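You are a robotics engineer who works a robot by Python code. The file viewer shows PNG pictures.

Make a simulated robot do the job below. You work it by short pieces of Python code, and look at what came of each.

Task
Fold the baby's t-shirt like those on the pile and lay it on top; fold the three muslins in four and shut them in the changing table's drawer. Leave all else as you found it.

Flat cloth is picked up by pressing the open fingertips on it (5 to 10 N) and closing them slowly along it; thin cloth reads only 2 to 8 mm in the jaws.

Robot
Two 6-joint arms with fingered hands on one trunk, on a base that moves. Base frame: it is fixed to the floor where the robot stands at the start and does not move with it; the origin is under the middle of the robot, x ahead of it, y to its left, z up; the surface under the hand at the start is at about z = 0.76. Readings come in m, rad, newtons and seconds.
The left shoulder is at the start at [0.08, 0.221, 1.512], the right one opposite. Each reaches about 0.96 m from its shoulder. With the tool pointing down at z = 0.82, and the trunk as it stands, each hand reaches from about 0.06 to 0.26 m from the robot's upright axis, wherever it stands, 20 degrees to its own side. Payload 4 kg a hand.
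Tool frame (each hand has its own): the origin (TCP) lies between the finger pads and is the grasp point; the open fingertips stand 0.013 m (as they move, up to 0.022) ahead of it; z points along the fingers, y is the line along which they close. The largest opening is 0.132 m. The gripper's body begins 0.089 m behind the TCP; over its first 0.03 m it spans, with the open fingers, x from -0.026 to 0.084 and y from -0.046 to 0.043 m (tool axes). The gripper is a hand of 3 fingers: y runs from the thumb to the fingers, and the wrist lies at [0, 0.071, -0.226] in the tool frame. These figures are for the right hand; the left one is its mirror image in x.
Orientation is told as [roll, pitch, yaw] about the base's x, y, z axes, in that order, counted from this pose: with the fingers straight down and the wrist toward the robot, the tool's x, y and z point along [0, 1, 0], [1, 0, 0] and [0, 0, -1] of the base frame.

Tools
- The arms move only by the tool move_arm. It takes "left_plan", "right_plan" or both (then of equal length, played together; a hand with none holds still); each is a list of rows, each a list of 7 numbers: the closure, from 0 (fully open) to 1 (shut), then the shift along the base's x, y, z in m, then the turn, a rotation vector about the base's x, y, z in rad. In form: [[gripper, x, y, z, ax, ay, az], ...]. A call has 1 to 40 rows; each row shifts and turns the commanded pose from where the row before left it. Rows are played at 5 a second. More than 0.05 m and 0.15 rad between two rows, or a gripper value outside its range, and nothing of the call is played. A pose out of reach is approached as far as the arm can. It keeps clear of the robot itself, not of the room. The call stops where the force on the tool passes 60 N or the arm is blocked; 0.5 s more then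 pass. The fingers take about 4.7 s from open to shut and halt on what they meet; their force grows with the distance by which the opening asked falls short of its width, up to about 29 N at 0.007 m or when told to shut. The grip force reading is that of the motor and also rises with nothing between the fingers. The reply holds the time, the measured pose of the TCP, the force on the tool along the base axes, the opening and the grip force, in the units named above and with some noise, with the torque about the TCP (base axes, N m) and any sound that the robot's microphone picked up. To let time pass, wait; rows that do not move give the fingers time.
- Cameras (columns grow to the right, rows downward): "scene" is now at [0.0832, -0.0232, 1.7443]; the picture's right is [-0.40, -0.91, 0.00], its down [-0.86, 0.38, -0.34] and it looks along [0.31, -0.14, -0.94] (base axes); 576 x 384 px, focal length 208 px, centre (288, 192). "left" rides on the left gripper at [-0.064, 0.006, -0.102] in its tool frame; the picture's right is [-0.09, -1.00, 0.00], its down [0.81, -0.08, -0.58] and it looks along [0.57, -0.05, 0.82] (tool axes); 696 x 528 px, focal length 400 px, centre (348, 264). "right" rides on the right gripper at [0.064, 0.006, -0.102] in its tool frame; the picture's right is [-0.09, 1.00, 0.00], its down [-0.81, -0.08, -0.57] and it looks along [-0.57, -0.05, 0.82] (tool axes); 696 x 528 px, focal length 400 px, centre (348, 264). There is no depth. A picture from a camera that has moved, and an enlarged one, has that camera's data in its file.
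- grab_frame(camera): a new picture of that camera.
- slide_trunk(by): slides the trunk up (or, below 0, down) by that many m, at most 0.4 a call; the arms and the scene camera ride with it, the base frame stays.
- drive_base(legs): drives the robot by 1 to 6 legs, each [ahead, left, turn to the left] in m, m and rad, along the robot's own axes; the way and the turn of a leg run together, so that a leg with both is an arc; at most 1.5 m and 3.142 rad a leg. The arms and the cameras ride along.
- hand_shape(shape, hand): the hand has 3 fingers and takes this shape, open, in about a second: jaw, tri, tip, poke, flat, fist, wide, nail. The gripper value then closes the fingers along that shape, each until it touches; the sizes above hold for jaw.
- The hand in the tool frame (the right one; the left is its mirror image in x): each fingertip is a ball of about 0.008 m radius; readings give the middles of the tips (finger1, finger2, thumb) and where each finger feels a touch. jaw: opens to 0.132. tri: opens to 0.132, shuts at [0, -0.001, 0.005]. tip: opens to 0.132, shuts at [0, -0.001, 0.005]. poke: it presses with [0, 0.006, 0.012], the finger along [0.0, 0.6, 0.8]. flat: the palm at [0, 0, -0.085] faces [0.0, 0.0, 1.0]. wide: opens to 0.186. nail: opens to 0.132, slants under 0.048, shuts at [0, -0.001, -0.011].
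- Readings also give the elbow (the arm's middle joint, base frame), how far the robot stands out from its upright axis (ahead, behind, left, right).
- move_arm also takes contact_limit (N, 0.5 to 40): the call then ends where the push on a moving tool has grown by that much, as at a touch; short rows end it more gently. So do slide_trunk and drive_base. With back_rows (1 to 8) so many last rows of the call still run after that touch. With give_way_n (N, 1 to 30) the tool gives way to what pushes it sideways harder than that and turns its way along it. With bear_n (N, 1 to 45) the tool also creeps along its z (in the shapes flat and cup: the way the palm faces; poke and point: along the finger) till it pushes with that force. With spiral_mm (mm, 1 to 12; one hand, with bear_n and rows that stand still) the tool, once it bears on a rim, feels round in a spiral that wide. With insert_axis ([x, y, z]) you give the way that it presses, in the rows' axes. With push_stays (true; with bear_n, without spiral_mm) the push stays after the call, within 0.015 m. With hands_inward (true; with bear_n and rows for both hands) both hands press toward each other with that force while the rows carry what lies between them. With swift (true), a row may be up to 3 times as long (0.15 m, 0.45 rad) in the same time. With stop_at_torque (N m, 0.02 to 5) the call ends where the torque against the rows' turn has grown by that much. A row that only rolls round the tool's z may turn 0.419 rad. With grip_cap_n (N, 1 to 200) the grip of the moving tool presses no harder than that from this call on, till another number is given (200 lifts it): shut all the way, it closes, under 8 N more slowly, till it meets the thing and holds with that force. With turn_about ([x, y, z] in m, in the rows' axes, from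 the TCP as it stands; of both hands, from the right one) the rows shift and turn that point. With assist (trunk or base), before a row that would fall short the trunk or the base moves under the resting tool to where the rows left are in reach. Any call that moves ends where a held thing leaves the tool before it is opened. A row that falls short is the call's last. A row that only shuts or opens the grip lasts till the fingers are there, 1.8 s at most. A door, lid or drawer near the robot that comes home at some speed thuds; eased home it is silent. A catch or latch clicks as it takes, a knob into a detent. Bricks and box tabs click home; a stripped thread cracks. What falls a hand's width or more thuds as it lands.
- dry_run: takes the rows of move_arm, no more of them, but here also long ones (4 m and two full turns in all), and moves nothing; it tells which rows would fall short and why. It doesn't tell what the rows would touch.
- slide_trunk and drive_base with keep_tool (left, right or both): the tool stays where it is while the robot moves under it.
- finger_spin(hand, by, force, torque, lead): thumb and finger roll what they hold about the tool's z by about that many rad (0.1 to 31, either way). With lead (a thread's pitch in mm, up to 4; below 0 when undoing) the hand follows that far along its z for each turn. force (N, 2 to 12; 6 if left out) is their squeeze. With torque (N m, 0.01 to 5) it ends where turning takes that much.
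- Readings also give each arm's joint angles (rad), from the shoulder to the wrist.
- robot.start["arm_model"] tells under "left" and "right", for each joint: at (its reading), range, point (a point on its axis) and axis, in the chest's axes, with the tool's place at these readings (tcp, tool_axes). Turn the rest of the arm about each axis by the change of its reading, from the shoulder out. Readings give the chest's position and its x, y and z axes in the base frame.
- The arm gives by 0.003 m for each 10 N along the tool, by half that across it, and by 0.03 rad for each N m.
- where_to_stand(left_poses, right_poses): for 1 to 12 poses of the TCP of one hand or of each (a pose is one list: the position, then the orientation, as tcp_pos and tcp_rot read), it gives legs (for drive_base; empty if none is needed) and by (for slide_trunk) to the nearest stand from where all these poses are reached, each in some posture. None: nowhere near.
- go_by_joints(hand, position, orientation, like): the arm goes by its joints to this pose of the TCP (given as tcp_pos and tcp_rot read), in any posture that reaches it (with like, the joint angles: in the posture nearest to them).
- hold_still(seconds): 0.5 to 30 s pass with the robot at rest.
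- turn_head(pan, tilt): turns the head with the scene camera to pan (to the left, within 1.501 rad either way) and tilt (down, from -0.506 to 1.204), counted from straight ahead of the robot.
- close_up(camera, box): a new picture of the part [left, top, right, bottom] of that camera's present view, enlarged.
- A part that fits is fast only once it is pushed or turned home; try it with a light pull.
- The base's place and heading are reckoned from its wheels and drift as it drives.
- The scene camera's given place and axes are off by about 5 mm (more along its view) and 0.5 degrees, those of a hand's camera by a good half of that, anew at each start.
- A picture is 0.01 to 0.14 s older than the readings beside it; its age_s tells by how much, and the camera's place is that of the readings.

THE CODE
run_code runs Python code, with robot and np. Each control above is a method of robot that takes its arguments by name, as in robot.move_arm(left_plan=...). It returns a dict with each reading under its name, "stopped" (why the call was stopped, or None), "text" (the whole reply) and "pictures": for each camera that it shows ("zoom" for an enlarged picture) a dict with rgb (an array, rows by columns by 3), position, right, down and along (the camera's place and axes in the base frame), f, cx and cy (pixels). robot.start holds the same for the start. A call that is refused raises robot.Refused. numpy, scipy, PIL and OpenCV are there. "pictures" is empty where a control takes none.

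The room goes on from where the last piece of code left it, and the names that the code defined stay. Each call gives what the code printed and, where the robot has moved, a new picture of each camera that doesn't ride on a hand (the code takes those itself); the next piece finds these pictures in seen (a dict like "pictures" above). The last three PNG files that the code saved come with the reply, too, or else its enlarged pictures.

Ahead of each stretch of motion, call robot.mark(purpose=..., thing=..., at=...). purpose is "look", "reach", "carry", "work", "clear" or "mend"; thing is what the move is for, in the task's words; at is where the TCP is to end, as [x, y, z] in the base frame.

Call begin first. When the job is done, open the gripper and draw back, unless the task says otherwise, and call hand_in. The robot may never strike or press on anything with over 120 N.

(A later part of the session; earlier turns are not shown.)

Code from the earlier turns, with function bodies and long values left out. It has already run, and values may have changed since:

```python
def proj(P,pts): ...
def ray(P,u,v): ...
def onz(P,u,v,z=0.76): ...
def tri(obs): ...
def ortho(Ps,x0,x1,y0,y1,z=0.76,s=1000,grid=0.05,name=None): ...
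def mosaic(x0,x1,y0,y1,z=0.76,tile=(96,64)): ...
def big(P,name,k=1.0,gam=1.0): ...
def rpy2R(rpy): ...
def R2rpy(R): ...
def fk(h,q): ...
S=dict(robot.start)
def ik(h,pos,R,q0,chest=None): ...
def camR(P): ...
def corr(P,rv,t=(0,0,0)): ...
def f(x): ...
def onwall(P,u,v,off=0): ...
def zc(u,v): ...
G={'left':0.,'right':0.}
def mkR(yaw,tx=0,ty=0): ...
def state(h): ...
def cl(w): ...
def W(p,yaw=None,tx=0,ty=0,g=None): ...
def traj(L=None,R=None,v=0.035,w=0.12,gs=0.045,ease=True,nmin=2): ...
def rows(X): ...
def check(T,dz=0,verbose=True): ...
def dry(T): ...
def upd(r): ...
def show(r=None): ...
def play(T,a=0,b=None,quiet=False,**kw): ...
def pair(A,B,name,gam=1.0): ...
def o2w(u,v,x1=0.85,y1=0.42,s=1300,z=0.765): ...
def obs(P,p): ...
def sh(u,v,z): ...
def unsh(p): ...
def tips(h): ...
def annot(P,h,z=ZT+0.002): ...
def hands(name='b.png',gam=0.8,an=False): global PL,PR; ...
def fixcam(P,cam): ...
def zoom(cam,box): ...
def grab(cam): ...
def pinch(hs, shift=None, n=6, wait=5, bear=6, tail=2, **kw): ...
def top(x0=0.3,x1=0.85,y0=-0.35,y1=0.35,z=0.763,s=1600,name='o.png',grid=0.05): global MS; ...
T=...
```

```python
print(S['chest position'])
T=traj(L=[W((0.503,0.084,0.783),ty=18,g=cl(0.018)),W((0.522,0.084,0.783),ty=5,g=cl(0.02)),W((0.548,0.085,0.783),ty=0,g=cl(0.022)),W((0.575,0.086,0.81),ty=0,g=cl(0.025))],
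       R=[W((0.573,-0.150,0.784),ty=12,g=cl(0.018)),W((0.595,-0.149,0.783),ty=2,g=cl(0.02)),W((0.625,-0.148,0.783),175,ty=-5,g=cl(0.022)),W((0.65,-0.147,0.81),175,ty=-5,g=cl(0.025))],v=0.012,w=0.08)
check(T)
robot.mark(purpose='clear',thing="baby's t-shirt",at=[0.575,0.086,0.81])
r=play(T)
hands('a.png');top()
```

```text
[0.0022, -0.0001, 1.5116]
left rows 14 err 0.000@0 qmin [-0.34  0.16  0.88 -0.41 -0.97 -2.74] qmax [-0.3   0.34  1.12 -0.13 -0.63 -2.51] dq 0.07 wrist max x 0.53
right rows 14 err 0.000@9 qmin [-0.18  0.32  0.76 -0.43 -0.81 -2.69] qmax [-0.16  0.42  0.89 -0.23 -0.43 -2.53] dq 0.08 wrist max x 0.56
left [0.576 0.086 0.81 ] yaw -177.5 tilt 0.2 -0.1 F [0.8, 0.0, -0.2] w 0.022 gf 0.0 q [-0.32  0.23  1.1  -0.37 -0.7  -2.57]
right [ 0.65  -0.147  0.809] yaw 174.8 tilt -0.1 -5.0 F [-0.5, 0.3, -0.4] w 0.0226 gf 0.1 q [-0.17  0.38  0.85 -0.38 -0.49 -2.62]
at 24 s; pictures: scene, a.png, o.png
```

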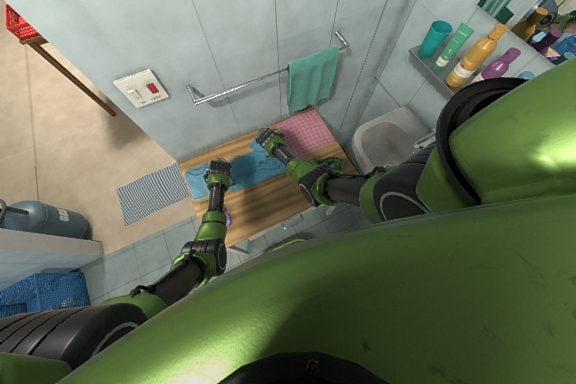

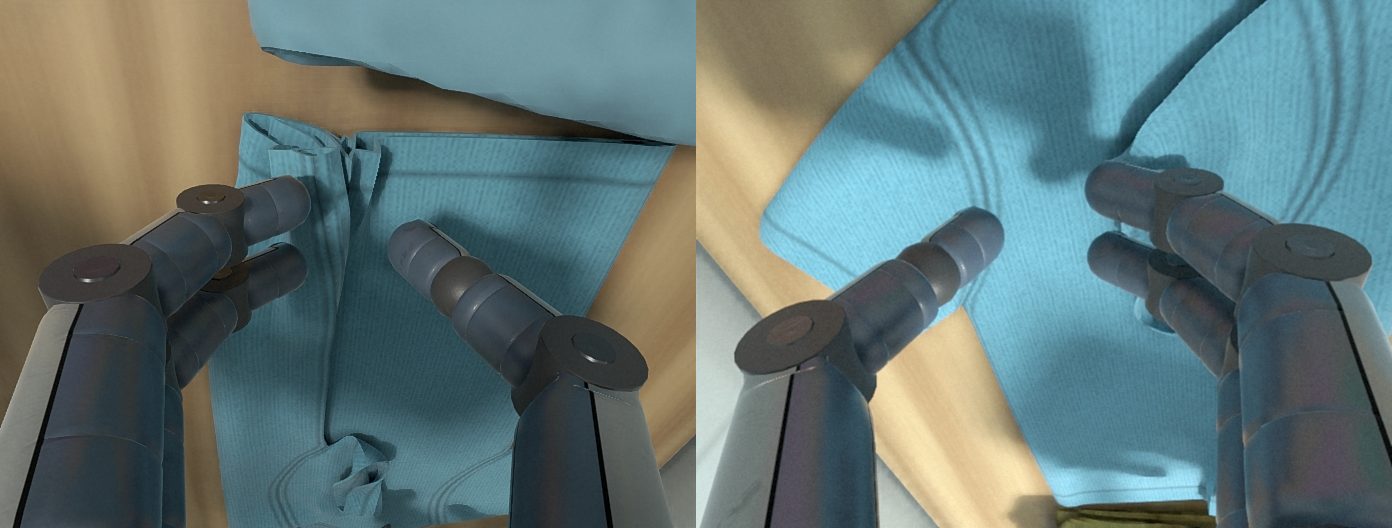

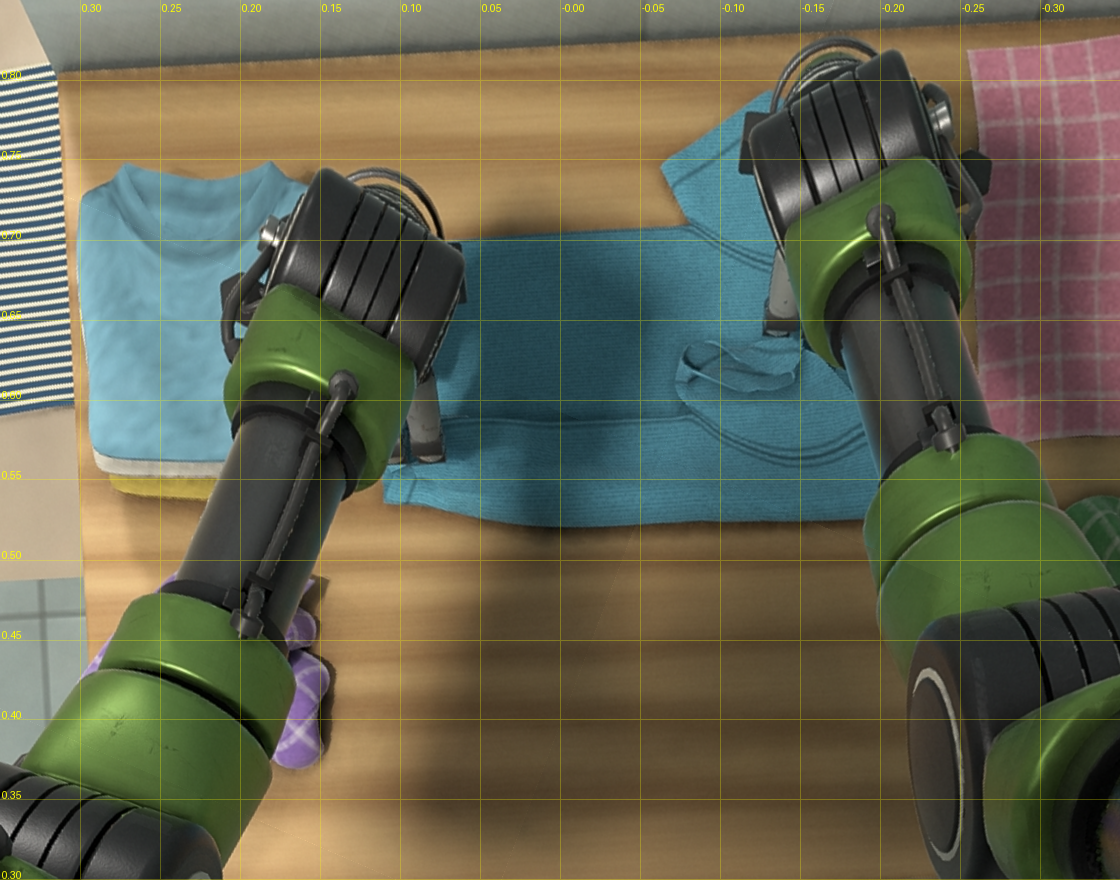

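```python
big(zoom('left',[220,90,420,250]),'a.png',1.6,0.7)
big(zoom('left',[260,400,430,528]),'c.png',1.3,0.7)
ortho([grab('left')],0.48,0.8,-0.3,0.15,z=0.764,s=2400,name='ol.png',grid=0.02)
```

```text
at 24 s; pictures: a.png, c.png, ol.png
```

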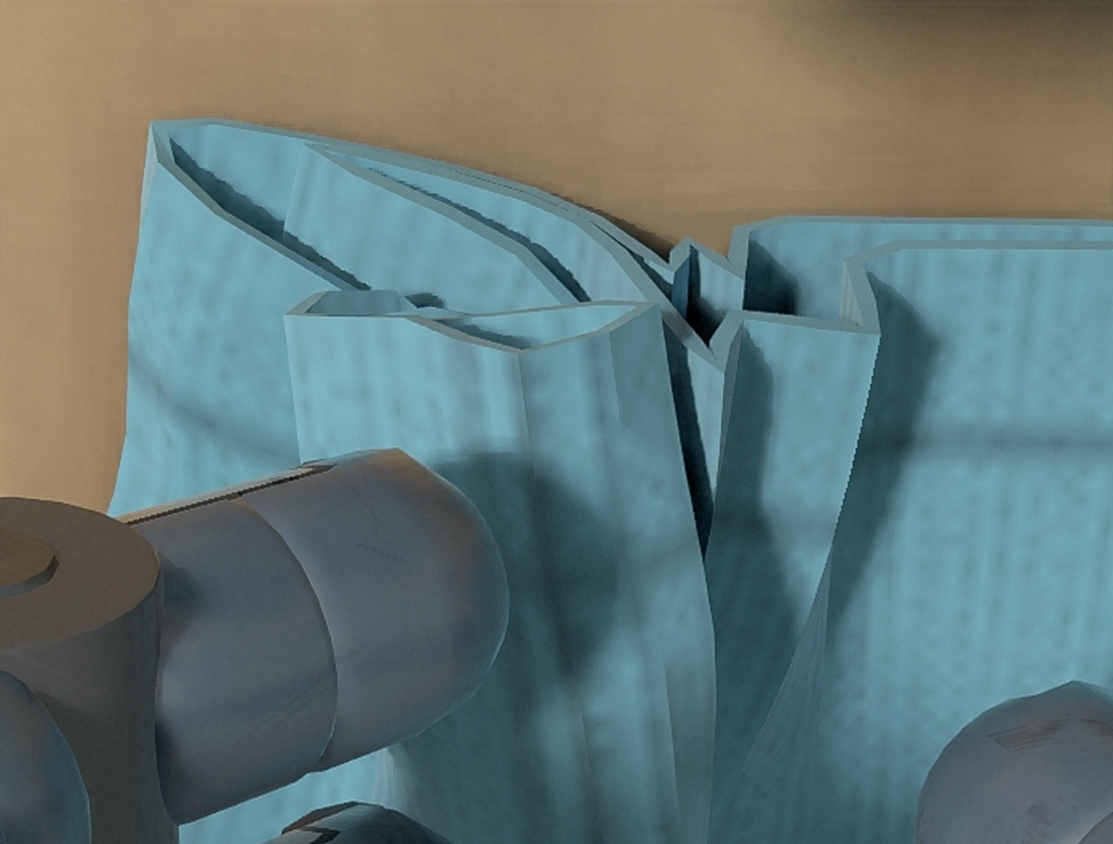

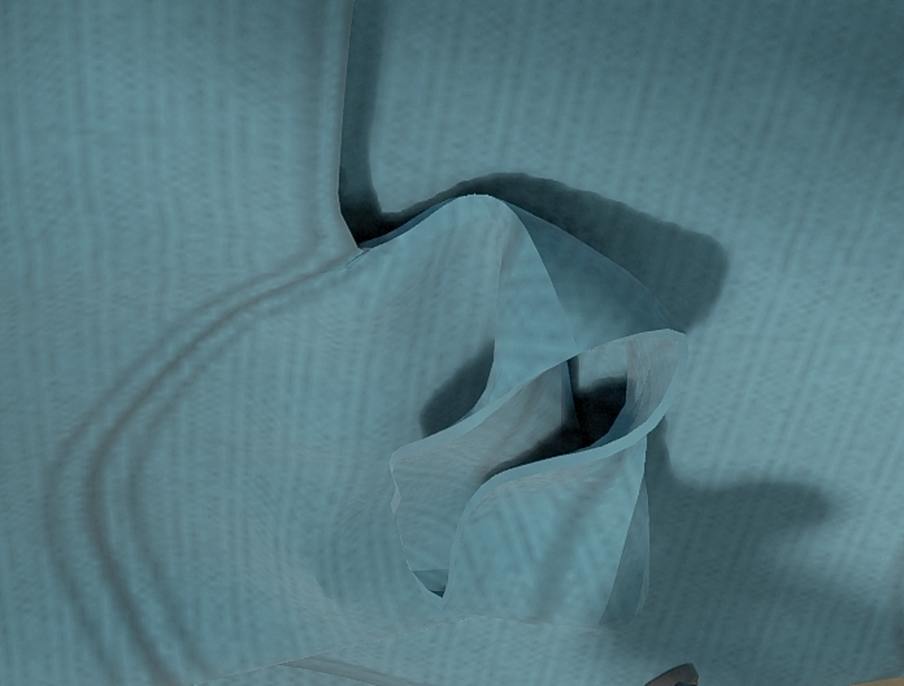

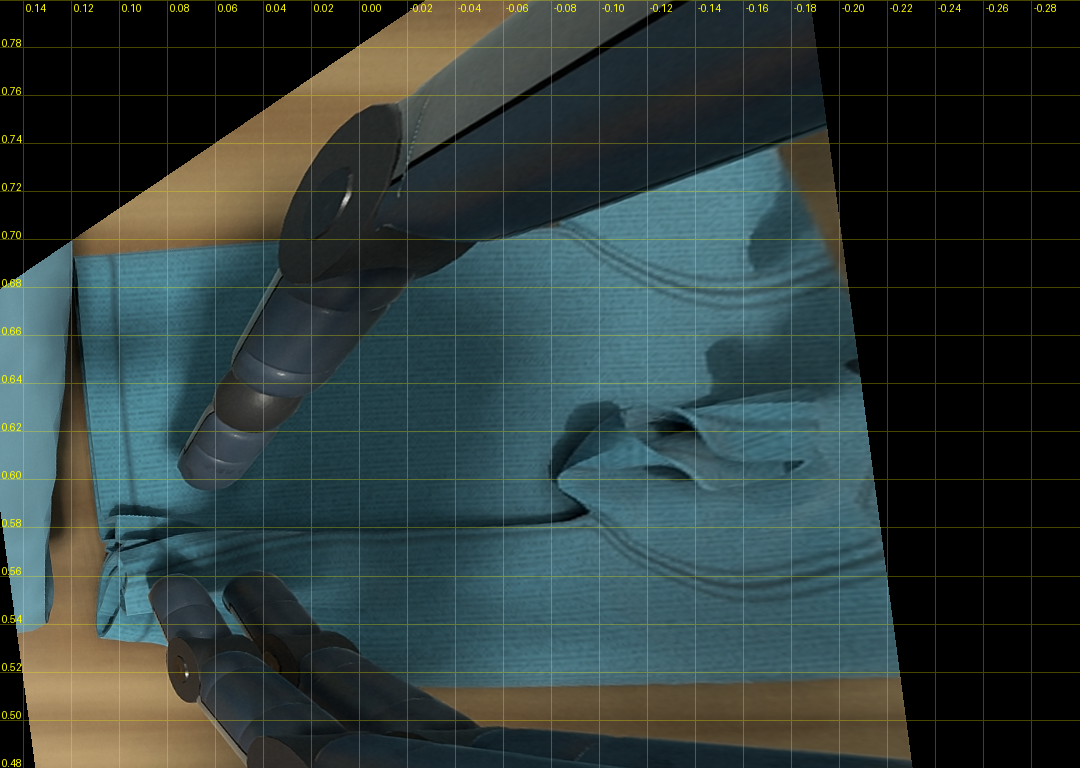

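```python
def zobs(P,u,v,k): return (P,u/k,v/k)
Zc=zoom('left',[260,400,430,528]);Za=zoom('left',[220,90,420,250])
Pq=grab('scene')
uv,_=proj(Pq,[0.615,-0.115,0.77]);Zs=zoom('scene',[uv[0]-24,uv[1]-16,uv[0]+24,uv[1]+16]);big(Zs,'a.png',1.6,0.8)
def so(u,v,x1=0.85,y1=0.35,s=1600,z=0.763): return obs(Pq,o2w(u,v,x1,y1,s,z))
print(tri([so(686,346),zobs(Zc,680,333,1.3)]))
print(tri([so(797,372),zobs(Zc,440,598,1.3)]))
print(tri([so(752,391),zobs(Zc,392,462,1.3)]))
print(tri([so(752,368),zobs(Zc,485,485,1.3)]))
big(zoom('right',[340,100,560,350]),'c.png',1.5,0.8)
big(zoom('right',[440,440,560,528]),'b.png',1.2,0.8)
La=Za
```

```text
(array([ 0.622, -0.078,  0.782]), [np.float64(0.0009170275731040969), np.float64(0.0009170275731038304)])
(array([ 0.604, -0.145,  0.783]), [np.float64(0.0021285626919382732), np.float64(0.002128562691938522)])
(array([ 0.595, -0.118,  0.779]), [np.float64(0.001984323819152212), np.float64(0.001984323819152103)])
(array([ 0.607, -0.118,  0.782]), [np.float64(0.002601641947910588), np.float64(0.002601641947910463)])
at 24 s; pictures: a.png, c.png, b.png
```

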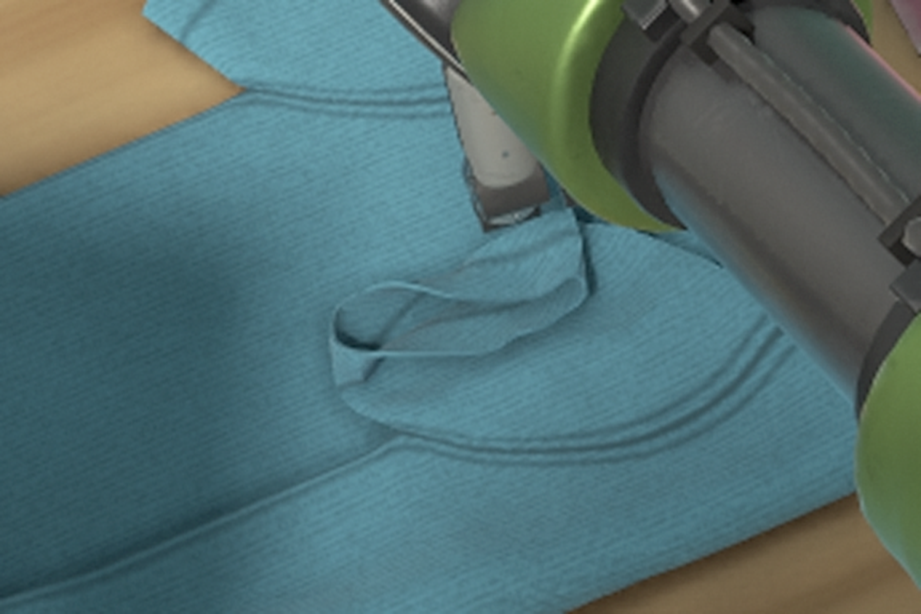

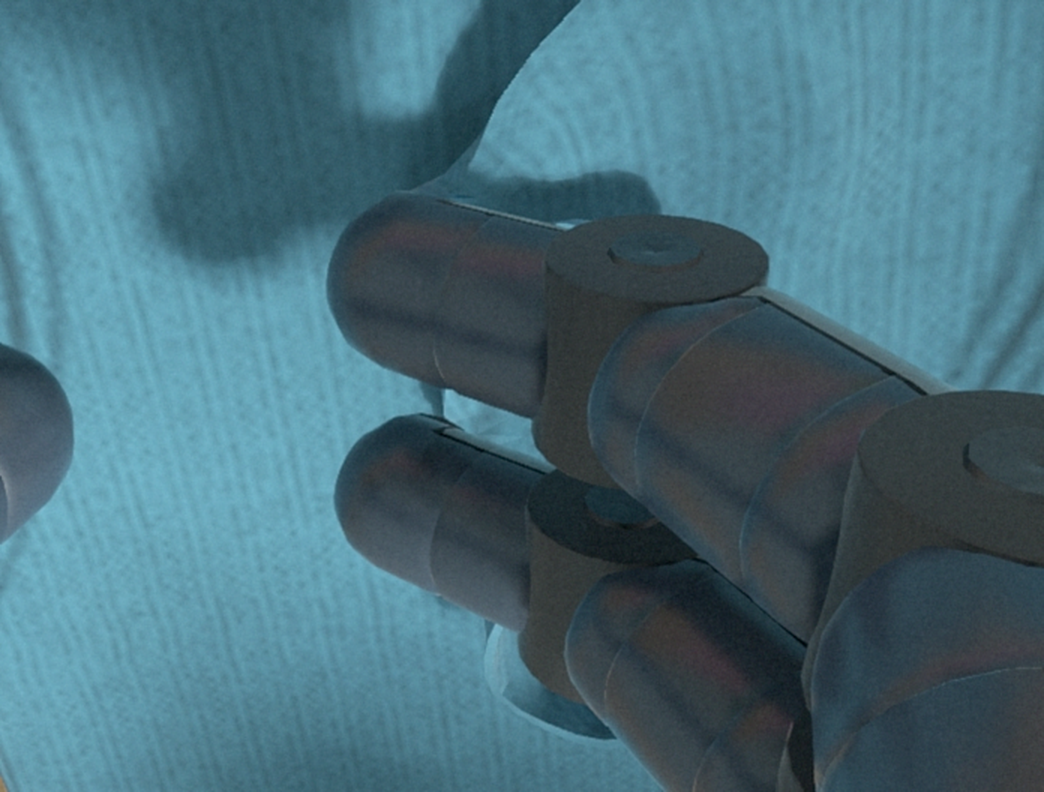

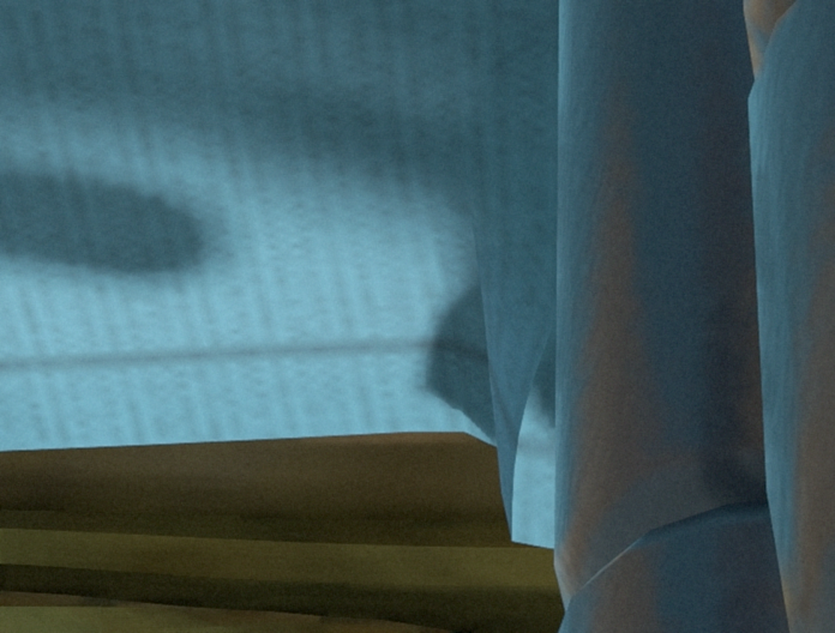

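```python
T=traj(L=[W((0.555,0.088,0.800),ty=-12,g=cl(0.022))],R=[W((0.61,-0.135,0.812),180,ty=-4,g=cl(0.036)),W((0.606,-0.134,0.803),180,ty=-4,g=cl(0.038))],v=0.015,w=0.08)
check(T)
robot.mark(purpose='mend',thing="baby's t-shirt",at=[0.555,0.088,0.783])
r=play(T)
hands('a.png',an=True)
Lb=zoom('left',[250,110,450,270]);big(Lb,'b.png',1.6,0.7)
```

```text
left rows 6 err 0.000@0 qmin [-0.36  0.08  1.09 -0.68 -0.69 -2.57] qmax [-0.32  0.24  1.2  -0.37 -0.51 -2.27] dq 0.08 wrist max x 0.51
right rows 6 err 0.000@0 qmin [-0.19  0.25  0.84 -0.38 -0.56 -2.79] qmax [-0.16  0.39  1.04 -0.25 -0.49 -2.62] dq 0.06 wrist max x 0.56
left [0.555 0.087 0.8  ] yaw -177.3 tilt 0.0 -12.2 F [0.9, -0.4, 0.4] w 0.0203 gf 0.1 q [-0.36  0.07  1.21 -0.68 -0.51 -2.26]
right [ 0.606 -0.134  0.803] yaw 180.0 tilt -0.0 -4.2 F [-0.4, -0.6, 0.4] w 0.0354 gf 0.2 q [-0.2   0.25  1.03 -0.27 -0.54 -2.77]
at 25 s; pictures: scene, a.png, b.png
```

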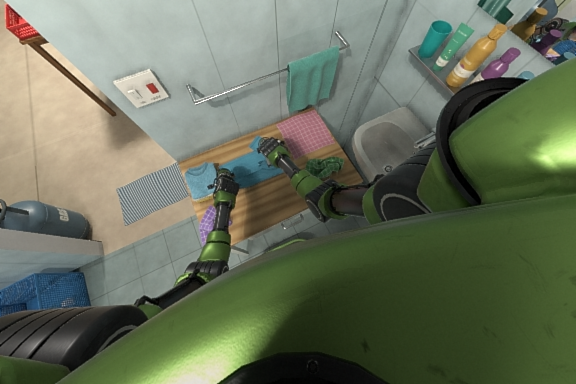

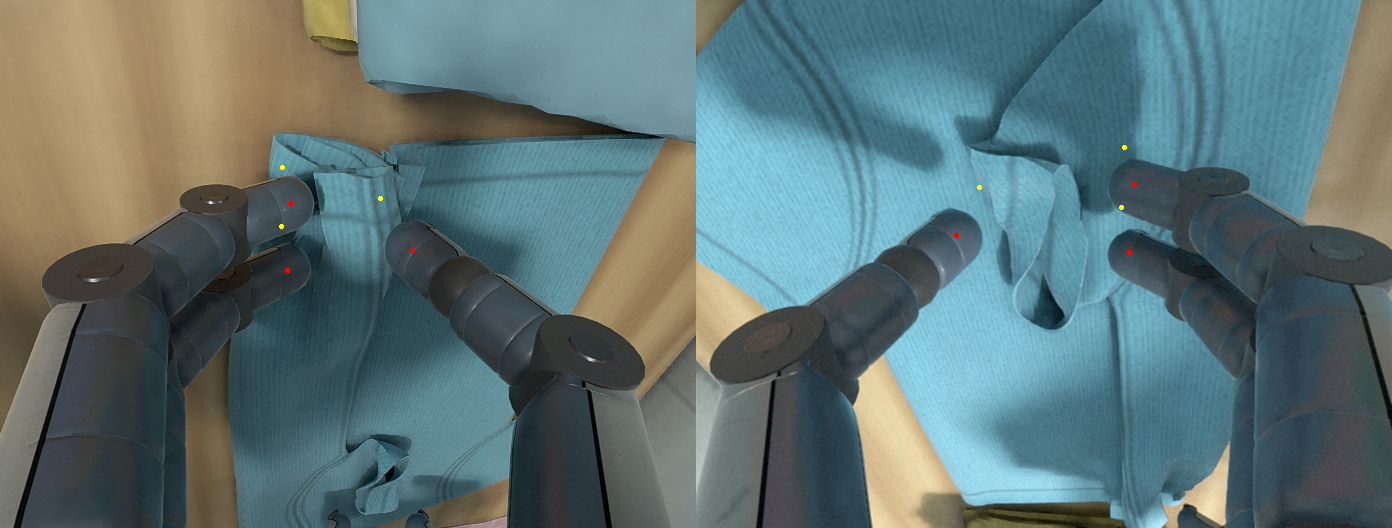

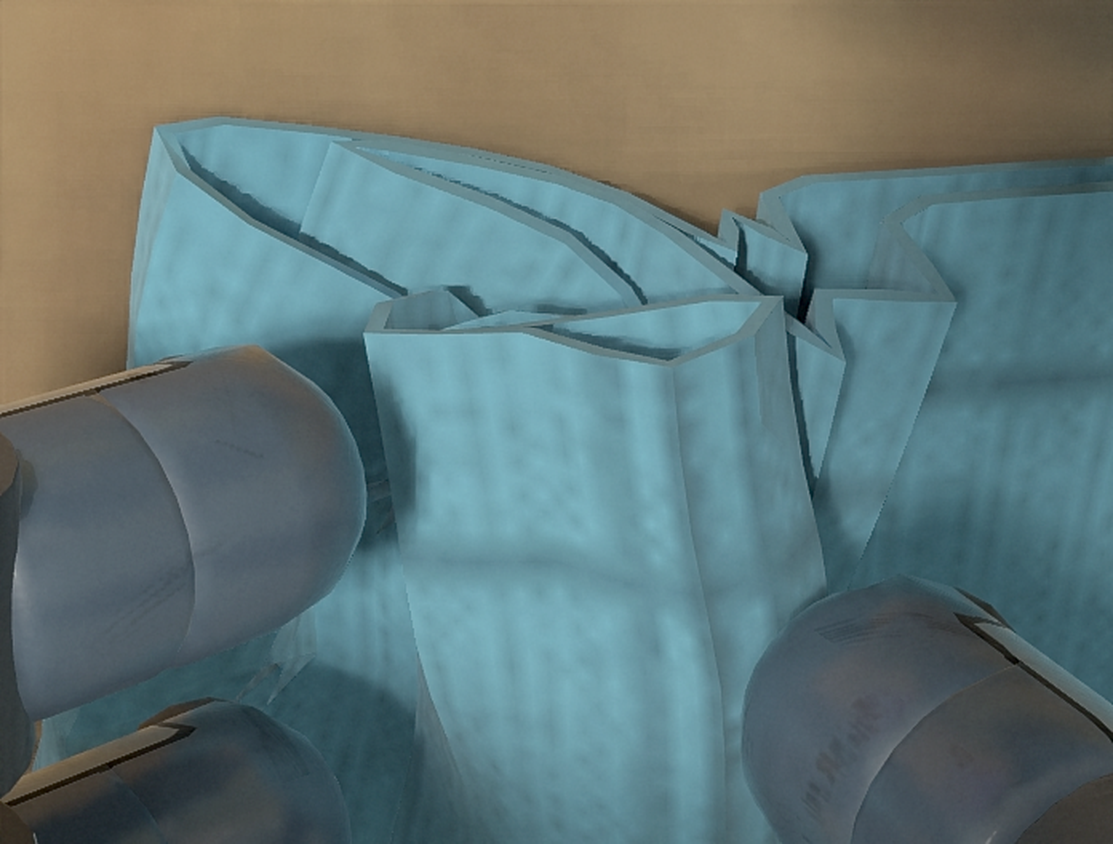

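```python
for a,b in [((285,315),(366,333)),((655,302),(778,297)),((878,332),(955,300)),((152,123),(156,127)),((522,352),(675,364)),((735,228),(760,192))]:
    print(tri([zobs(La,*a,1.6),zobs(Lb,*b,1.6)]))
print(tips('left'),tips('right'))
for u,v in [(275,148),(370,167),(385,230),(355,328)]: print(onz(PR,u,v,0.78))
```

```text
(array([0.546, 0.102, 0.778]), [np.float64(5.57426293094955e-05), np.float64(5.5742629309526815e-05)])
(array([0.569, 0.108, 0.784]), [np.float64(9.795216837605514e-05), np.float64(9.795216837607499e-05)])
(array([0.583, 0.106, 0.777]), [np.float64(8.945153489499316e-05), np.float64(8.945153489506077e-05)])
(array([0.534, 0.109, 0.763]), [np.float64(4.866576143041892e-05), np.float64(4.866576143043204e-05)])
(array([0.561, 0.106, 0.79 ]), [np.float64(5.357333608376244e-05), np.float64(5.357333608368134e-05)])
(array([0.574, 0.107, 0.764]), [np.float64(3.8155785518291345e-06), np.float64(3.815578551755627e-06)])
[[0.537 0.098 0.791]
 [0.538 0.074 0.791]
 [0.575 0.087 0.8  ]] [[ 0.579 -0.146  0.796]
 [ 0.58  -0.122  0.795]
 [ 0.634 -0.134  0.8  ]]
[ 0.63  -0.155  0.78 ]
[ 0.599 -0.147  0.78 ]
[ 0.595 -0.122  0.78 ]
[ 0.61  -0.074  0.78 ]
at 25 s; pictures: none, as the robot has not moved
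```

```python
T=traj(L=[W((0.559,0.089,0.796),ty=-8,g=cl(0.028)),W((0.559,0.089,0.786),ty=-6,g=cl(0.028))],R=[W((0.606,-0.135,0.793),180,ty=-4,g=cl(0.038)),W((0.606,-0.135,0.783),180,ty=-4,g=cl(0.038))],v=0.008,w=0.08)
r=play(T,quiet=True)
def grip(d,n=5,tail=2,**kw):
    pl={}
    for h,g in d.items():
        g0=G[h];pl[h+'_plan']=[[float(g0+(g-g0)*(i+1)/n),0,0,0,0,0,0] for i in range(n)]+[[g,0,0,0,0,0,0]]*tail;G[h]=g
    r=robot.move_arm(**pl,**kw);upd(r);show(r);return r
r=grip({'left':1.0,'right':1.0},n=5,tail=1)
hands('a.png')
T=traj(L=[W((0.545,0.089,0.800),ty=-6),W((0.51,0.087,0.805),ty=-6)],R=[W((0.595,-0.137,0.805),ty=-4),W((0.555,-0.139,0.838),ty=-4)],v=0.015,w=0.08)
r=play(T)
hands('b.png')
```

```text
left [0.559 0.089 0.786] yaw -177.4 tilt 0.0 -5.7 F [0.8, 0.0, 0.5] w 0.0104 gf 29.4 q [-0.34  0.16  1.1  -0.53 -0.55 -2.4 ]
right [ 0.606 -0.135  0.783] yaw 180.0 tilt -0.0 -4.2 F [-0.5, -0.6, 1.3] w 0.0067 gf 29.2 q [-0.19  0.28  0.92 -0.3  -0.46 -2.73]
left [0.51  0.087 0.805] yaw -177.3 tilt -0.1 -6.1 F [0.9, -0.2, -0.5] w 0.0104 gf 29.2 q [-0.39 -0.    1.35 -0.52 -0.65 -2.4 ]
right [ 0.555 -0.139  0.838] yaw 180.0 tilt 0.2 -3.7 F [-0.2, -0.5, -0.4] w 0.0017 gf 29.0 q [-0.21  0.07  1.38 -0.22 -0.7  -2.82]
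at 31 s; pictures: scene, a.png, b.png
```

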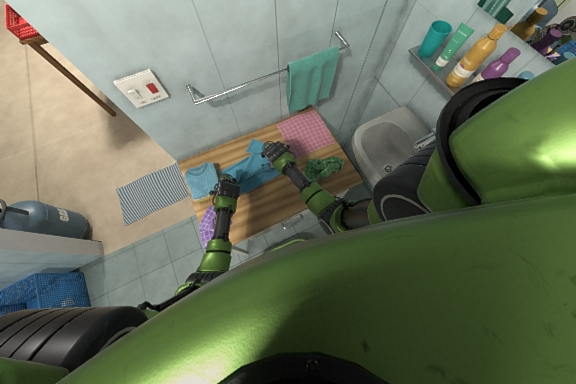

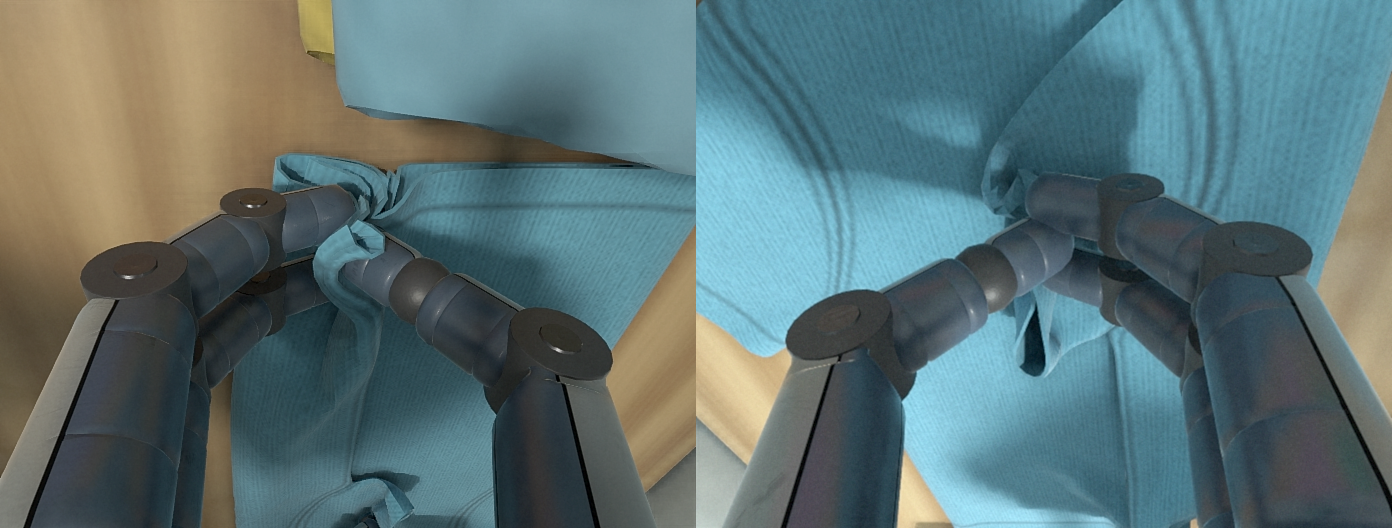

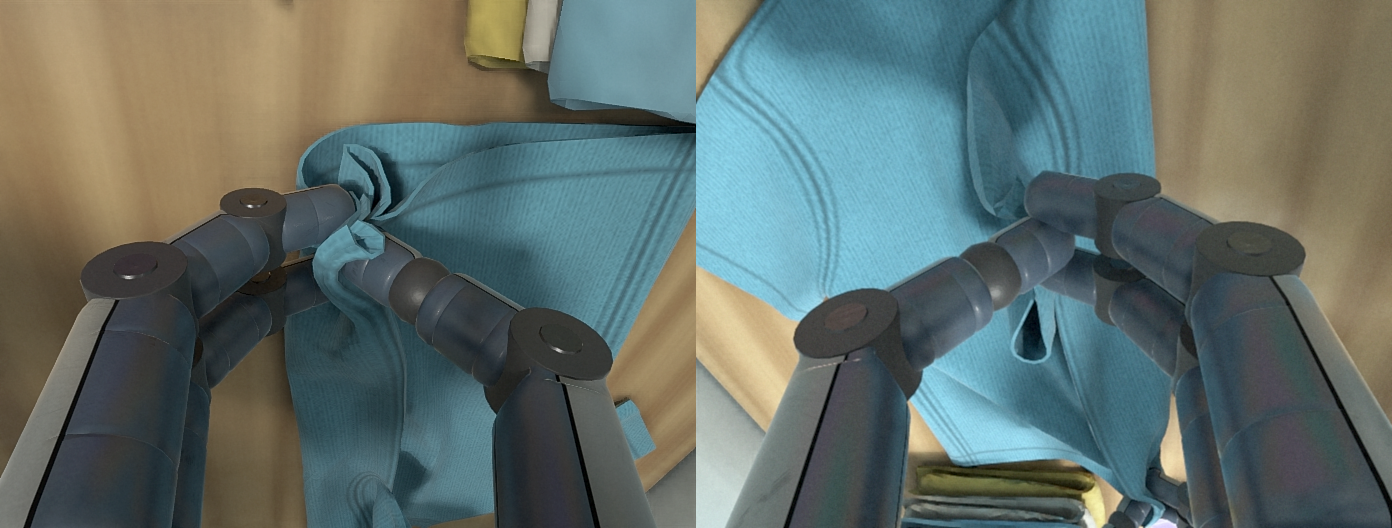

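```python
top()
ortho([grab('left')],0.44,0.76,-0.3,0.15,z=0.764,s=2400,name='ol.png',grid=0.02)
big(zoom('left',[270,100,470,330]),'b.png',1.6,0.7)
```

```text
at 31 s; pictures: o.png, ol.png, b.png
```

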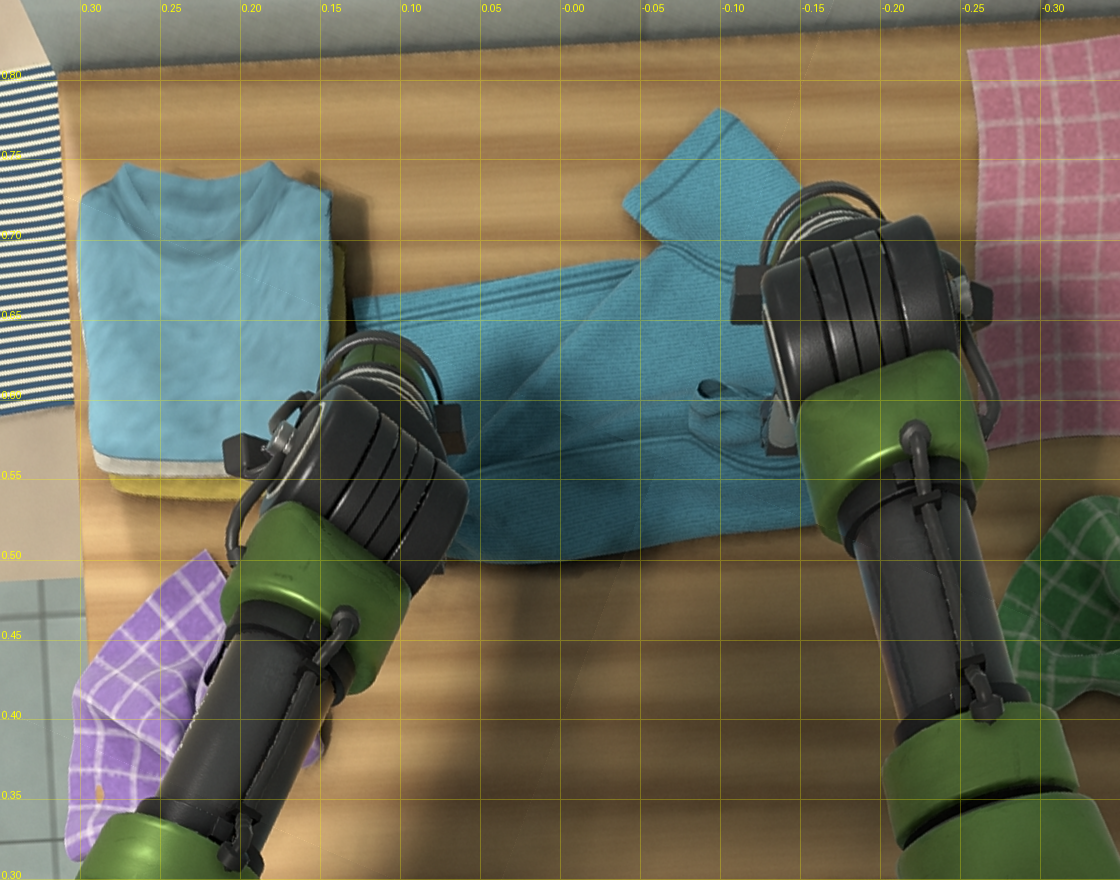

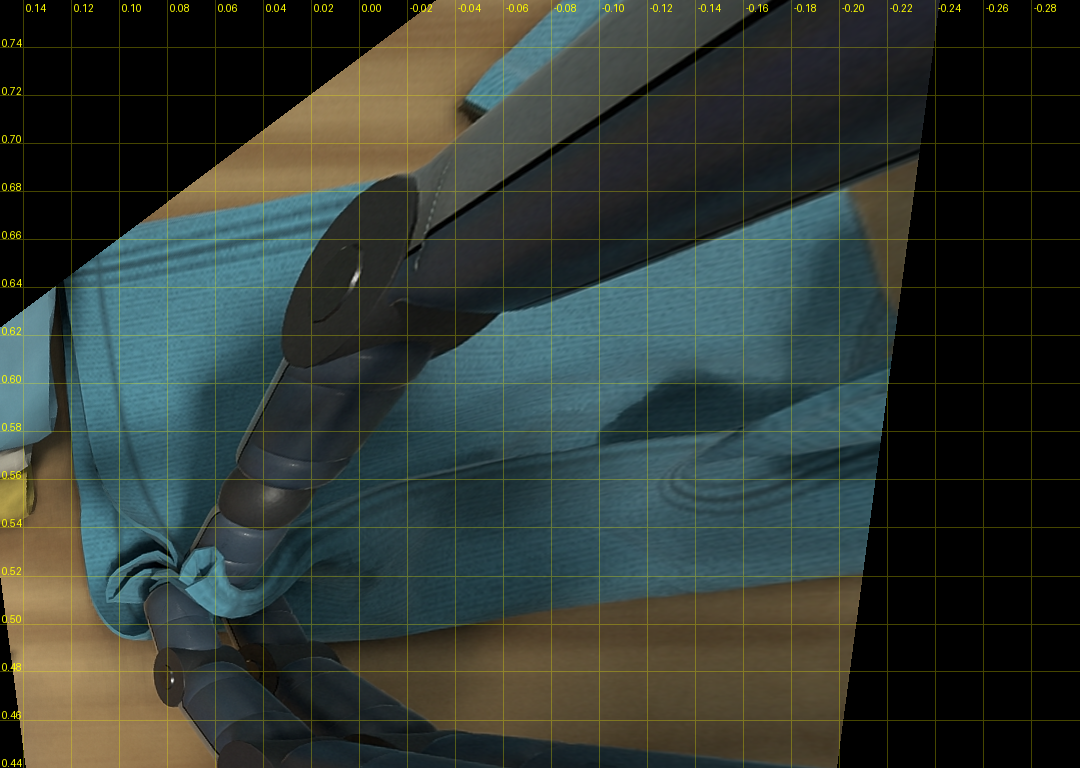

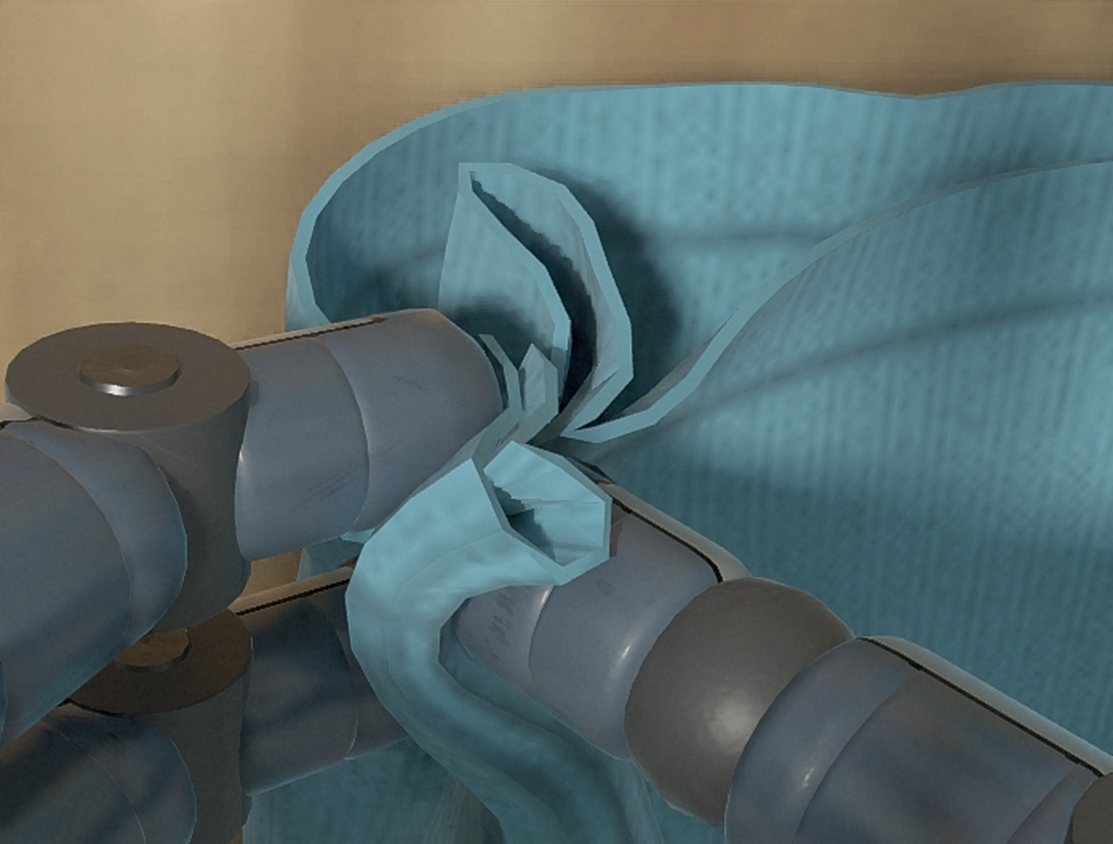

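```python
print(S['left_fingertips'],S['right_fingertips'])
T=traj(L=[W((0.505,0.085,0.808),ty=20)],v=0.015,w=0.1)
r=play(T,quiet=True)
r=grip({'left':cl(0.0115)},n=1,tail=1)
print(S['left_fingertips'])
hands('a.png')
big(zoom('left',[270,100,470,330]),'b.png',1.4,0.7)
```

```text
[[-0.0122, 0.0077, 0.0029], [0.012, 0.0072, 0.0027], [-0.0002, -0.0053, -0.0011]] [[0.0121, 0.003, 0.0017], [-0.0128, 0.0036, 0.0022], [0.0004, 0.0008, -0.0016]]
left [0.505 0.085 0.808] yaw -177.5 tilt 0.3 19.9 F [0.5, 0.1, 0.1] w 0.011 gf 0.1 q [-0.31  0.26  1.09 -0.16 -1.03 -2.73]
right [ 0.555 -0.139  0.837] yaw 180.0 tilt 0.2 -3.7 F [-0.4, -0.5, -0.4] w 0.0017 gf 28.7 q [-0.21  0.07  1.37 -0.22 -0.7  -2.82]
[[-0.0117, 0.0142, 0.0052], [0.0123, 0.0135, 0.0058], [0.0008, -0.0151, 0.005]]
at 35 s; pictures: scene, a.png, b.png
```

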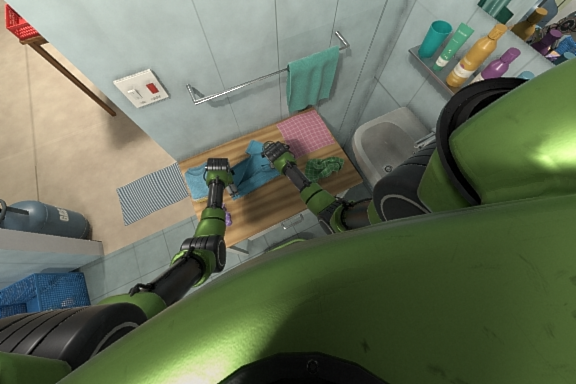

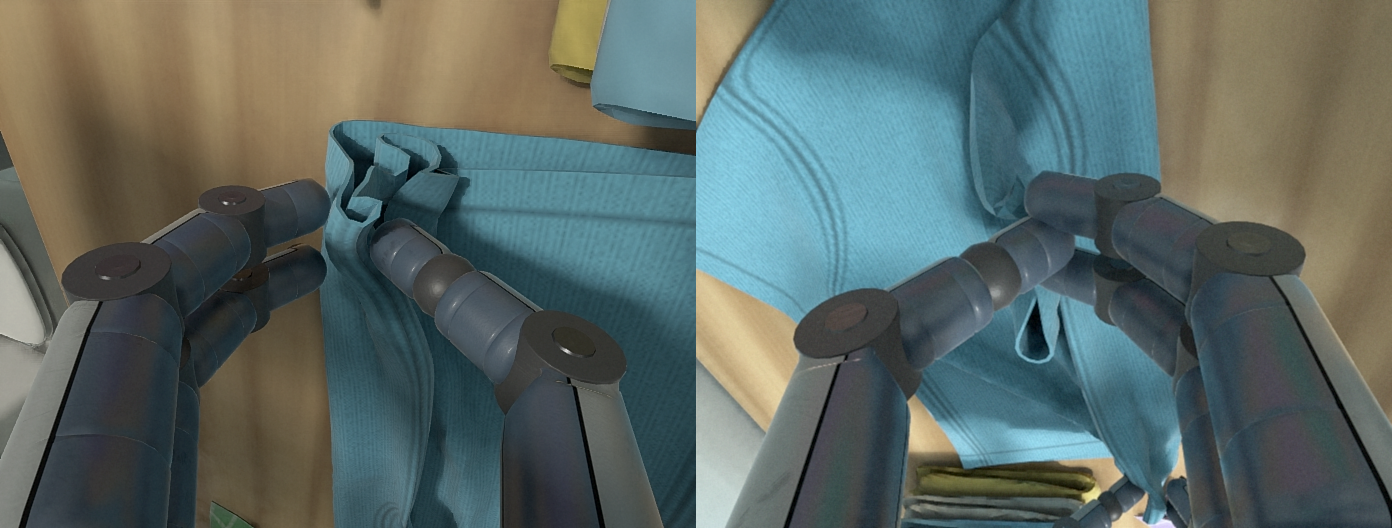

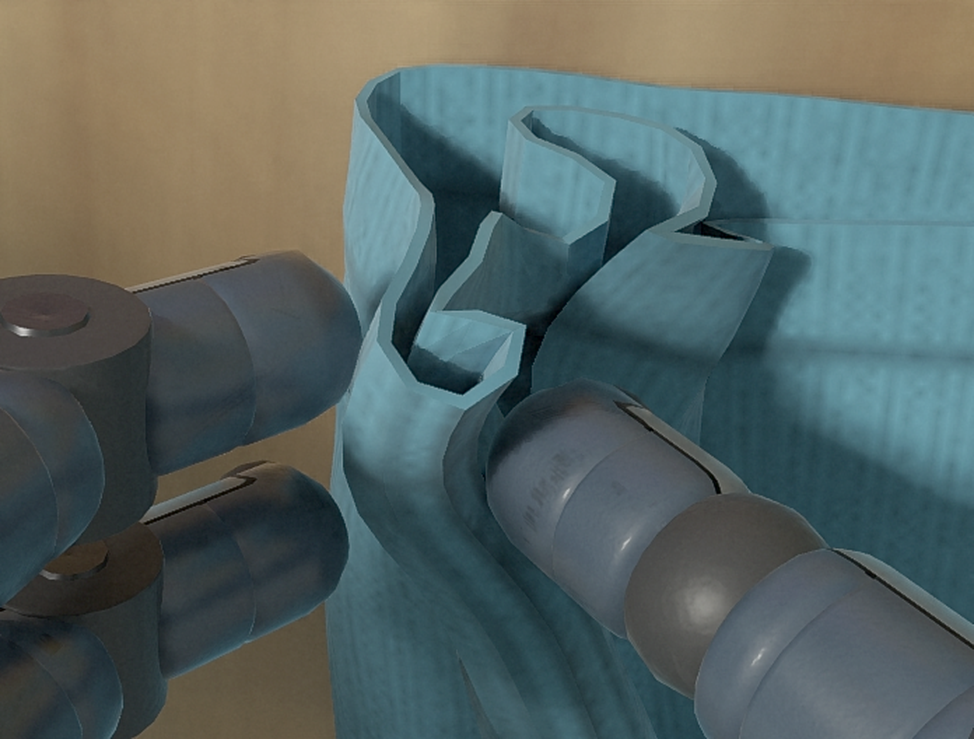

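```python
Zl=zoom('left',[270,100,470,330]);Zr=zoom('right',[390,448,510,528]);big(Zr,'a.png',1.4,0.6)
print(tips('left'))
for z in (0.79,0.80,0.81): 
    p=onz(Zl,522/1.4,328/1.4,z);print(p,proj(Zr,p)[0]*1.4)
```

```text
[[0.489 0.096 0.809]
 [0.491 0.072 0.807]
 [0.517 0.085 0.799]]
[0.507 0.094 0.79 ] [484.574 312.924]
[0.509 0.099 0.8  ] [475.153 456.649]
[0.511 0.104 0.81 ] [465.381 605.74 ]
at 35 s; pictures: a.png
```

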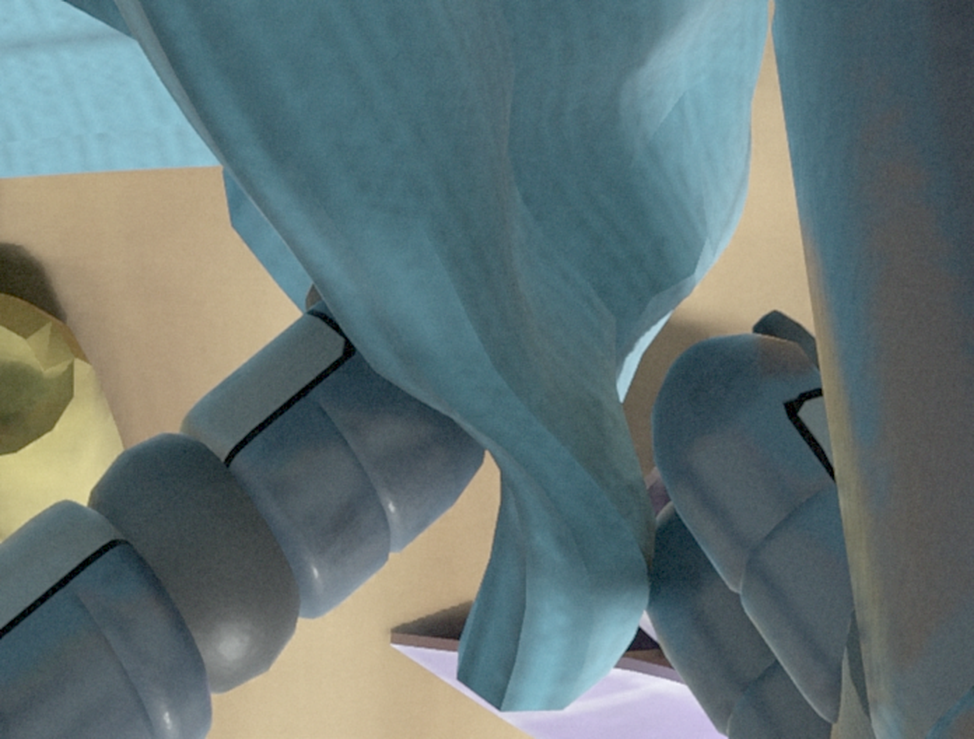

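```python
T=traj(L=[W((0.505,0.088,0.807),ty=16)],ease=False)
r=play(T,quiet=True)
r=grip({'left':1.0},n=2,tail=1)
big(zoom('left',[270,100,470,330]),'b.png',1.0,0.7)
T=traj(L=[W((0.48,0.085,0.815),ty=5),W((0.435,0.081,0.805),ty=-5),W((0.39,0.077,0.79),ty=-10)],R=[W((0.49,-0.143,0.858),ty=-4),W((0.41,-0.152,0.832),178,ty=-6),W((0.342,-0.16,0.792),176,ty=-8)],v=0.022,w=0.08)
check(T)
r=play(T)
hands('a.png');top(0.25,0.82)
```

```text
left [0.505 0.088 0.807] yaw -177.7 tilt -0.3 16.1 F [0.8, 0.0, 0.8] w 0.0067 gf 29.2 q [-0.31  0.2   1.16 -0.18 -0.98 -2.72]
right [ 0.555 -0.139  0.837] yaw 180.0 tilt 0.2 -3.7 F [-0.4, -0.4, -0.4] w 0.0017 gf 29.2 q [-0.21  0.07  1.37 -0.22 -0.7  -2.82]
left rows 13 err 0.000@0 qmin [-0.63 -0.27  1.15 -0.83 -0.97 -2.72] qmax [-0.31  0.21  1.53 -0.18 -0.69 -1.96] dq 0.09 wrist max x 0.50
right rows 13 err 0.000@11 qmin [-0.38 -0.46  1.37 -0.68 -0.78 -2.82] qmax [-0.2   0.07  1.73 -0.21 -0.53 -2.21] dq 0.11 wrist max x 0.47
left [0.39  0.077 0.79 ] yaw -177.4 tilt 0.3 -10.2 F [1.2, -0.2, 0.0] w 0.0067 gf 29.6 q [-0.64 -0.28  1.54 -0.85 -0.7  -1.95]
right [ 0.341 -0.16   0.793] yaw 176.2 tilt -0.5 -7.7 F [0.3, -0.3, 0.0] w 0.0017 gf 29.1 q [-0.4  -0.46  1.69 -0.68 -0.55 -2.21]
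at 41 s; pictures: scene, b.png, a.png, o.png
```

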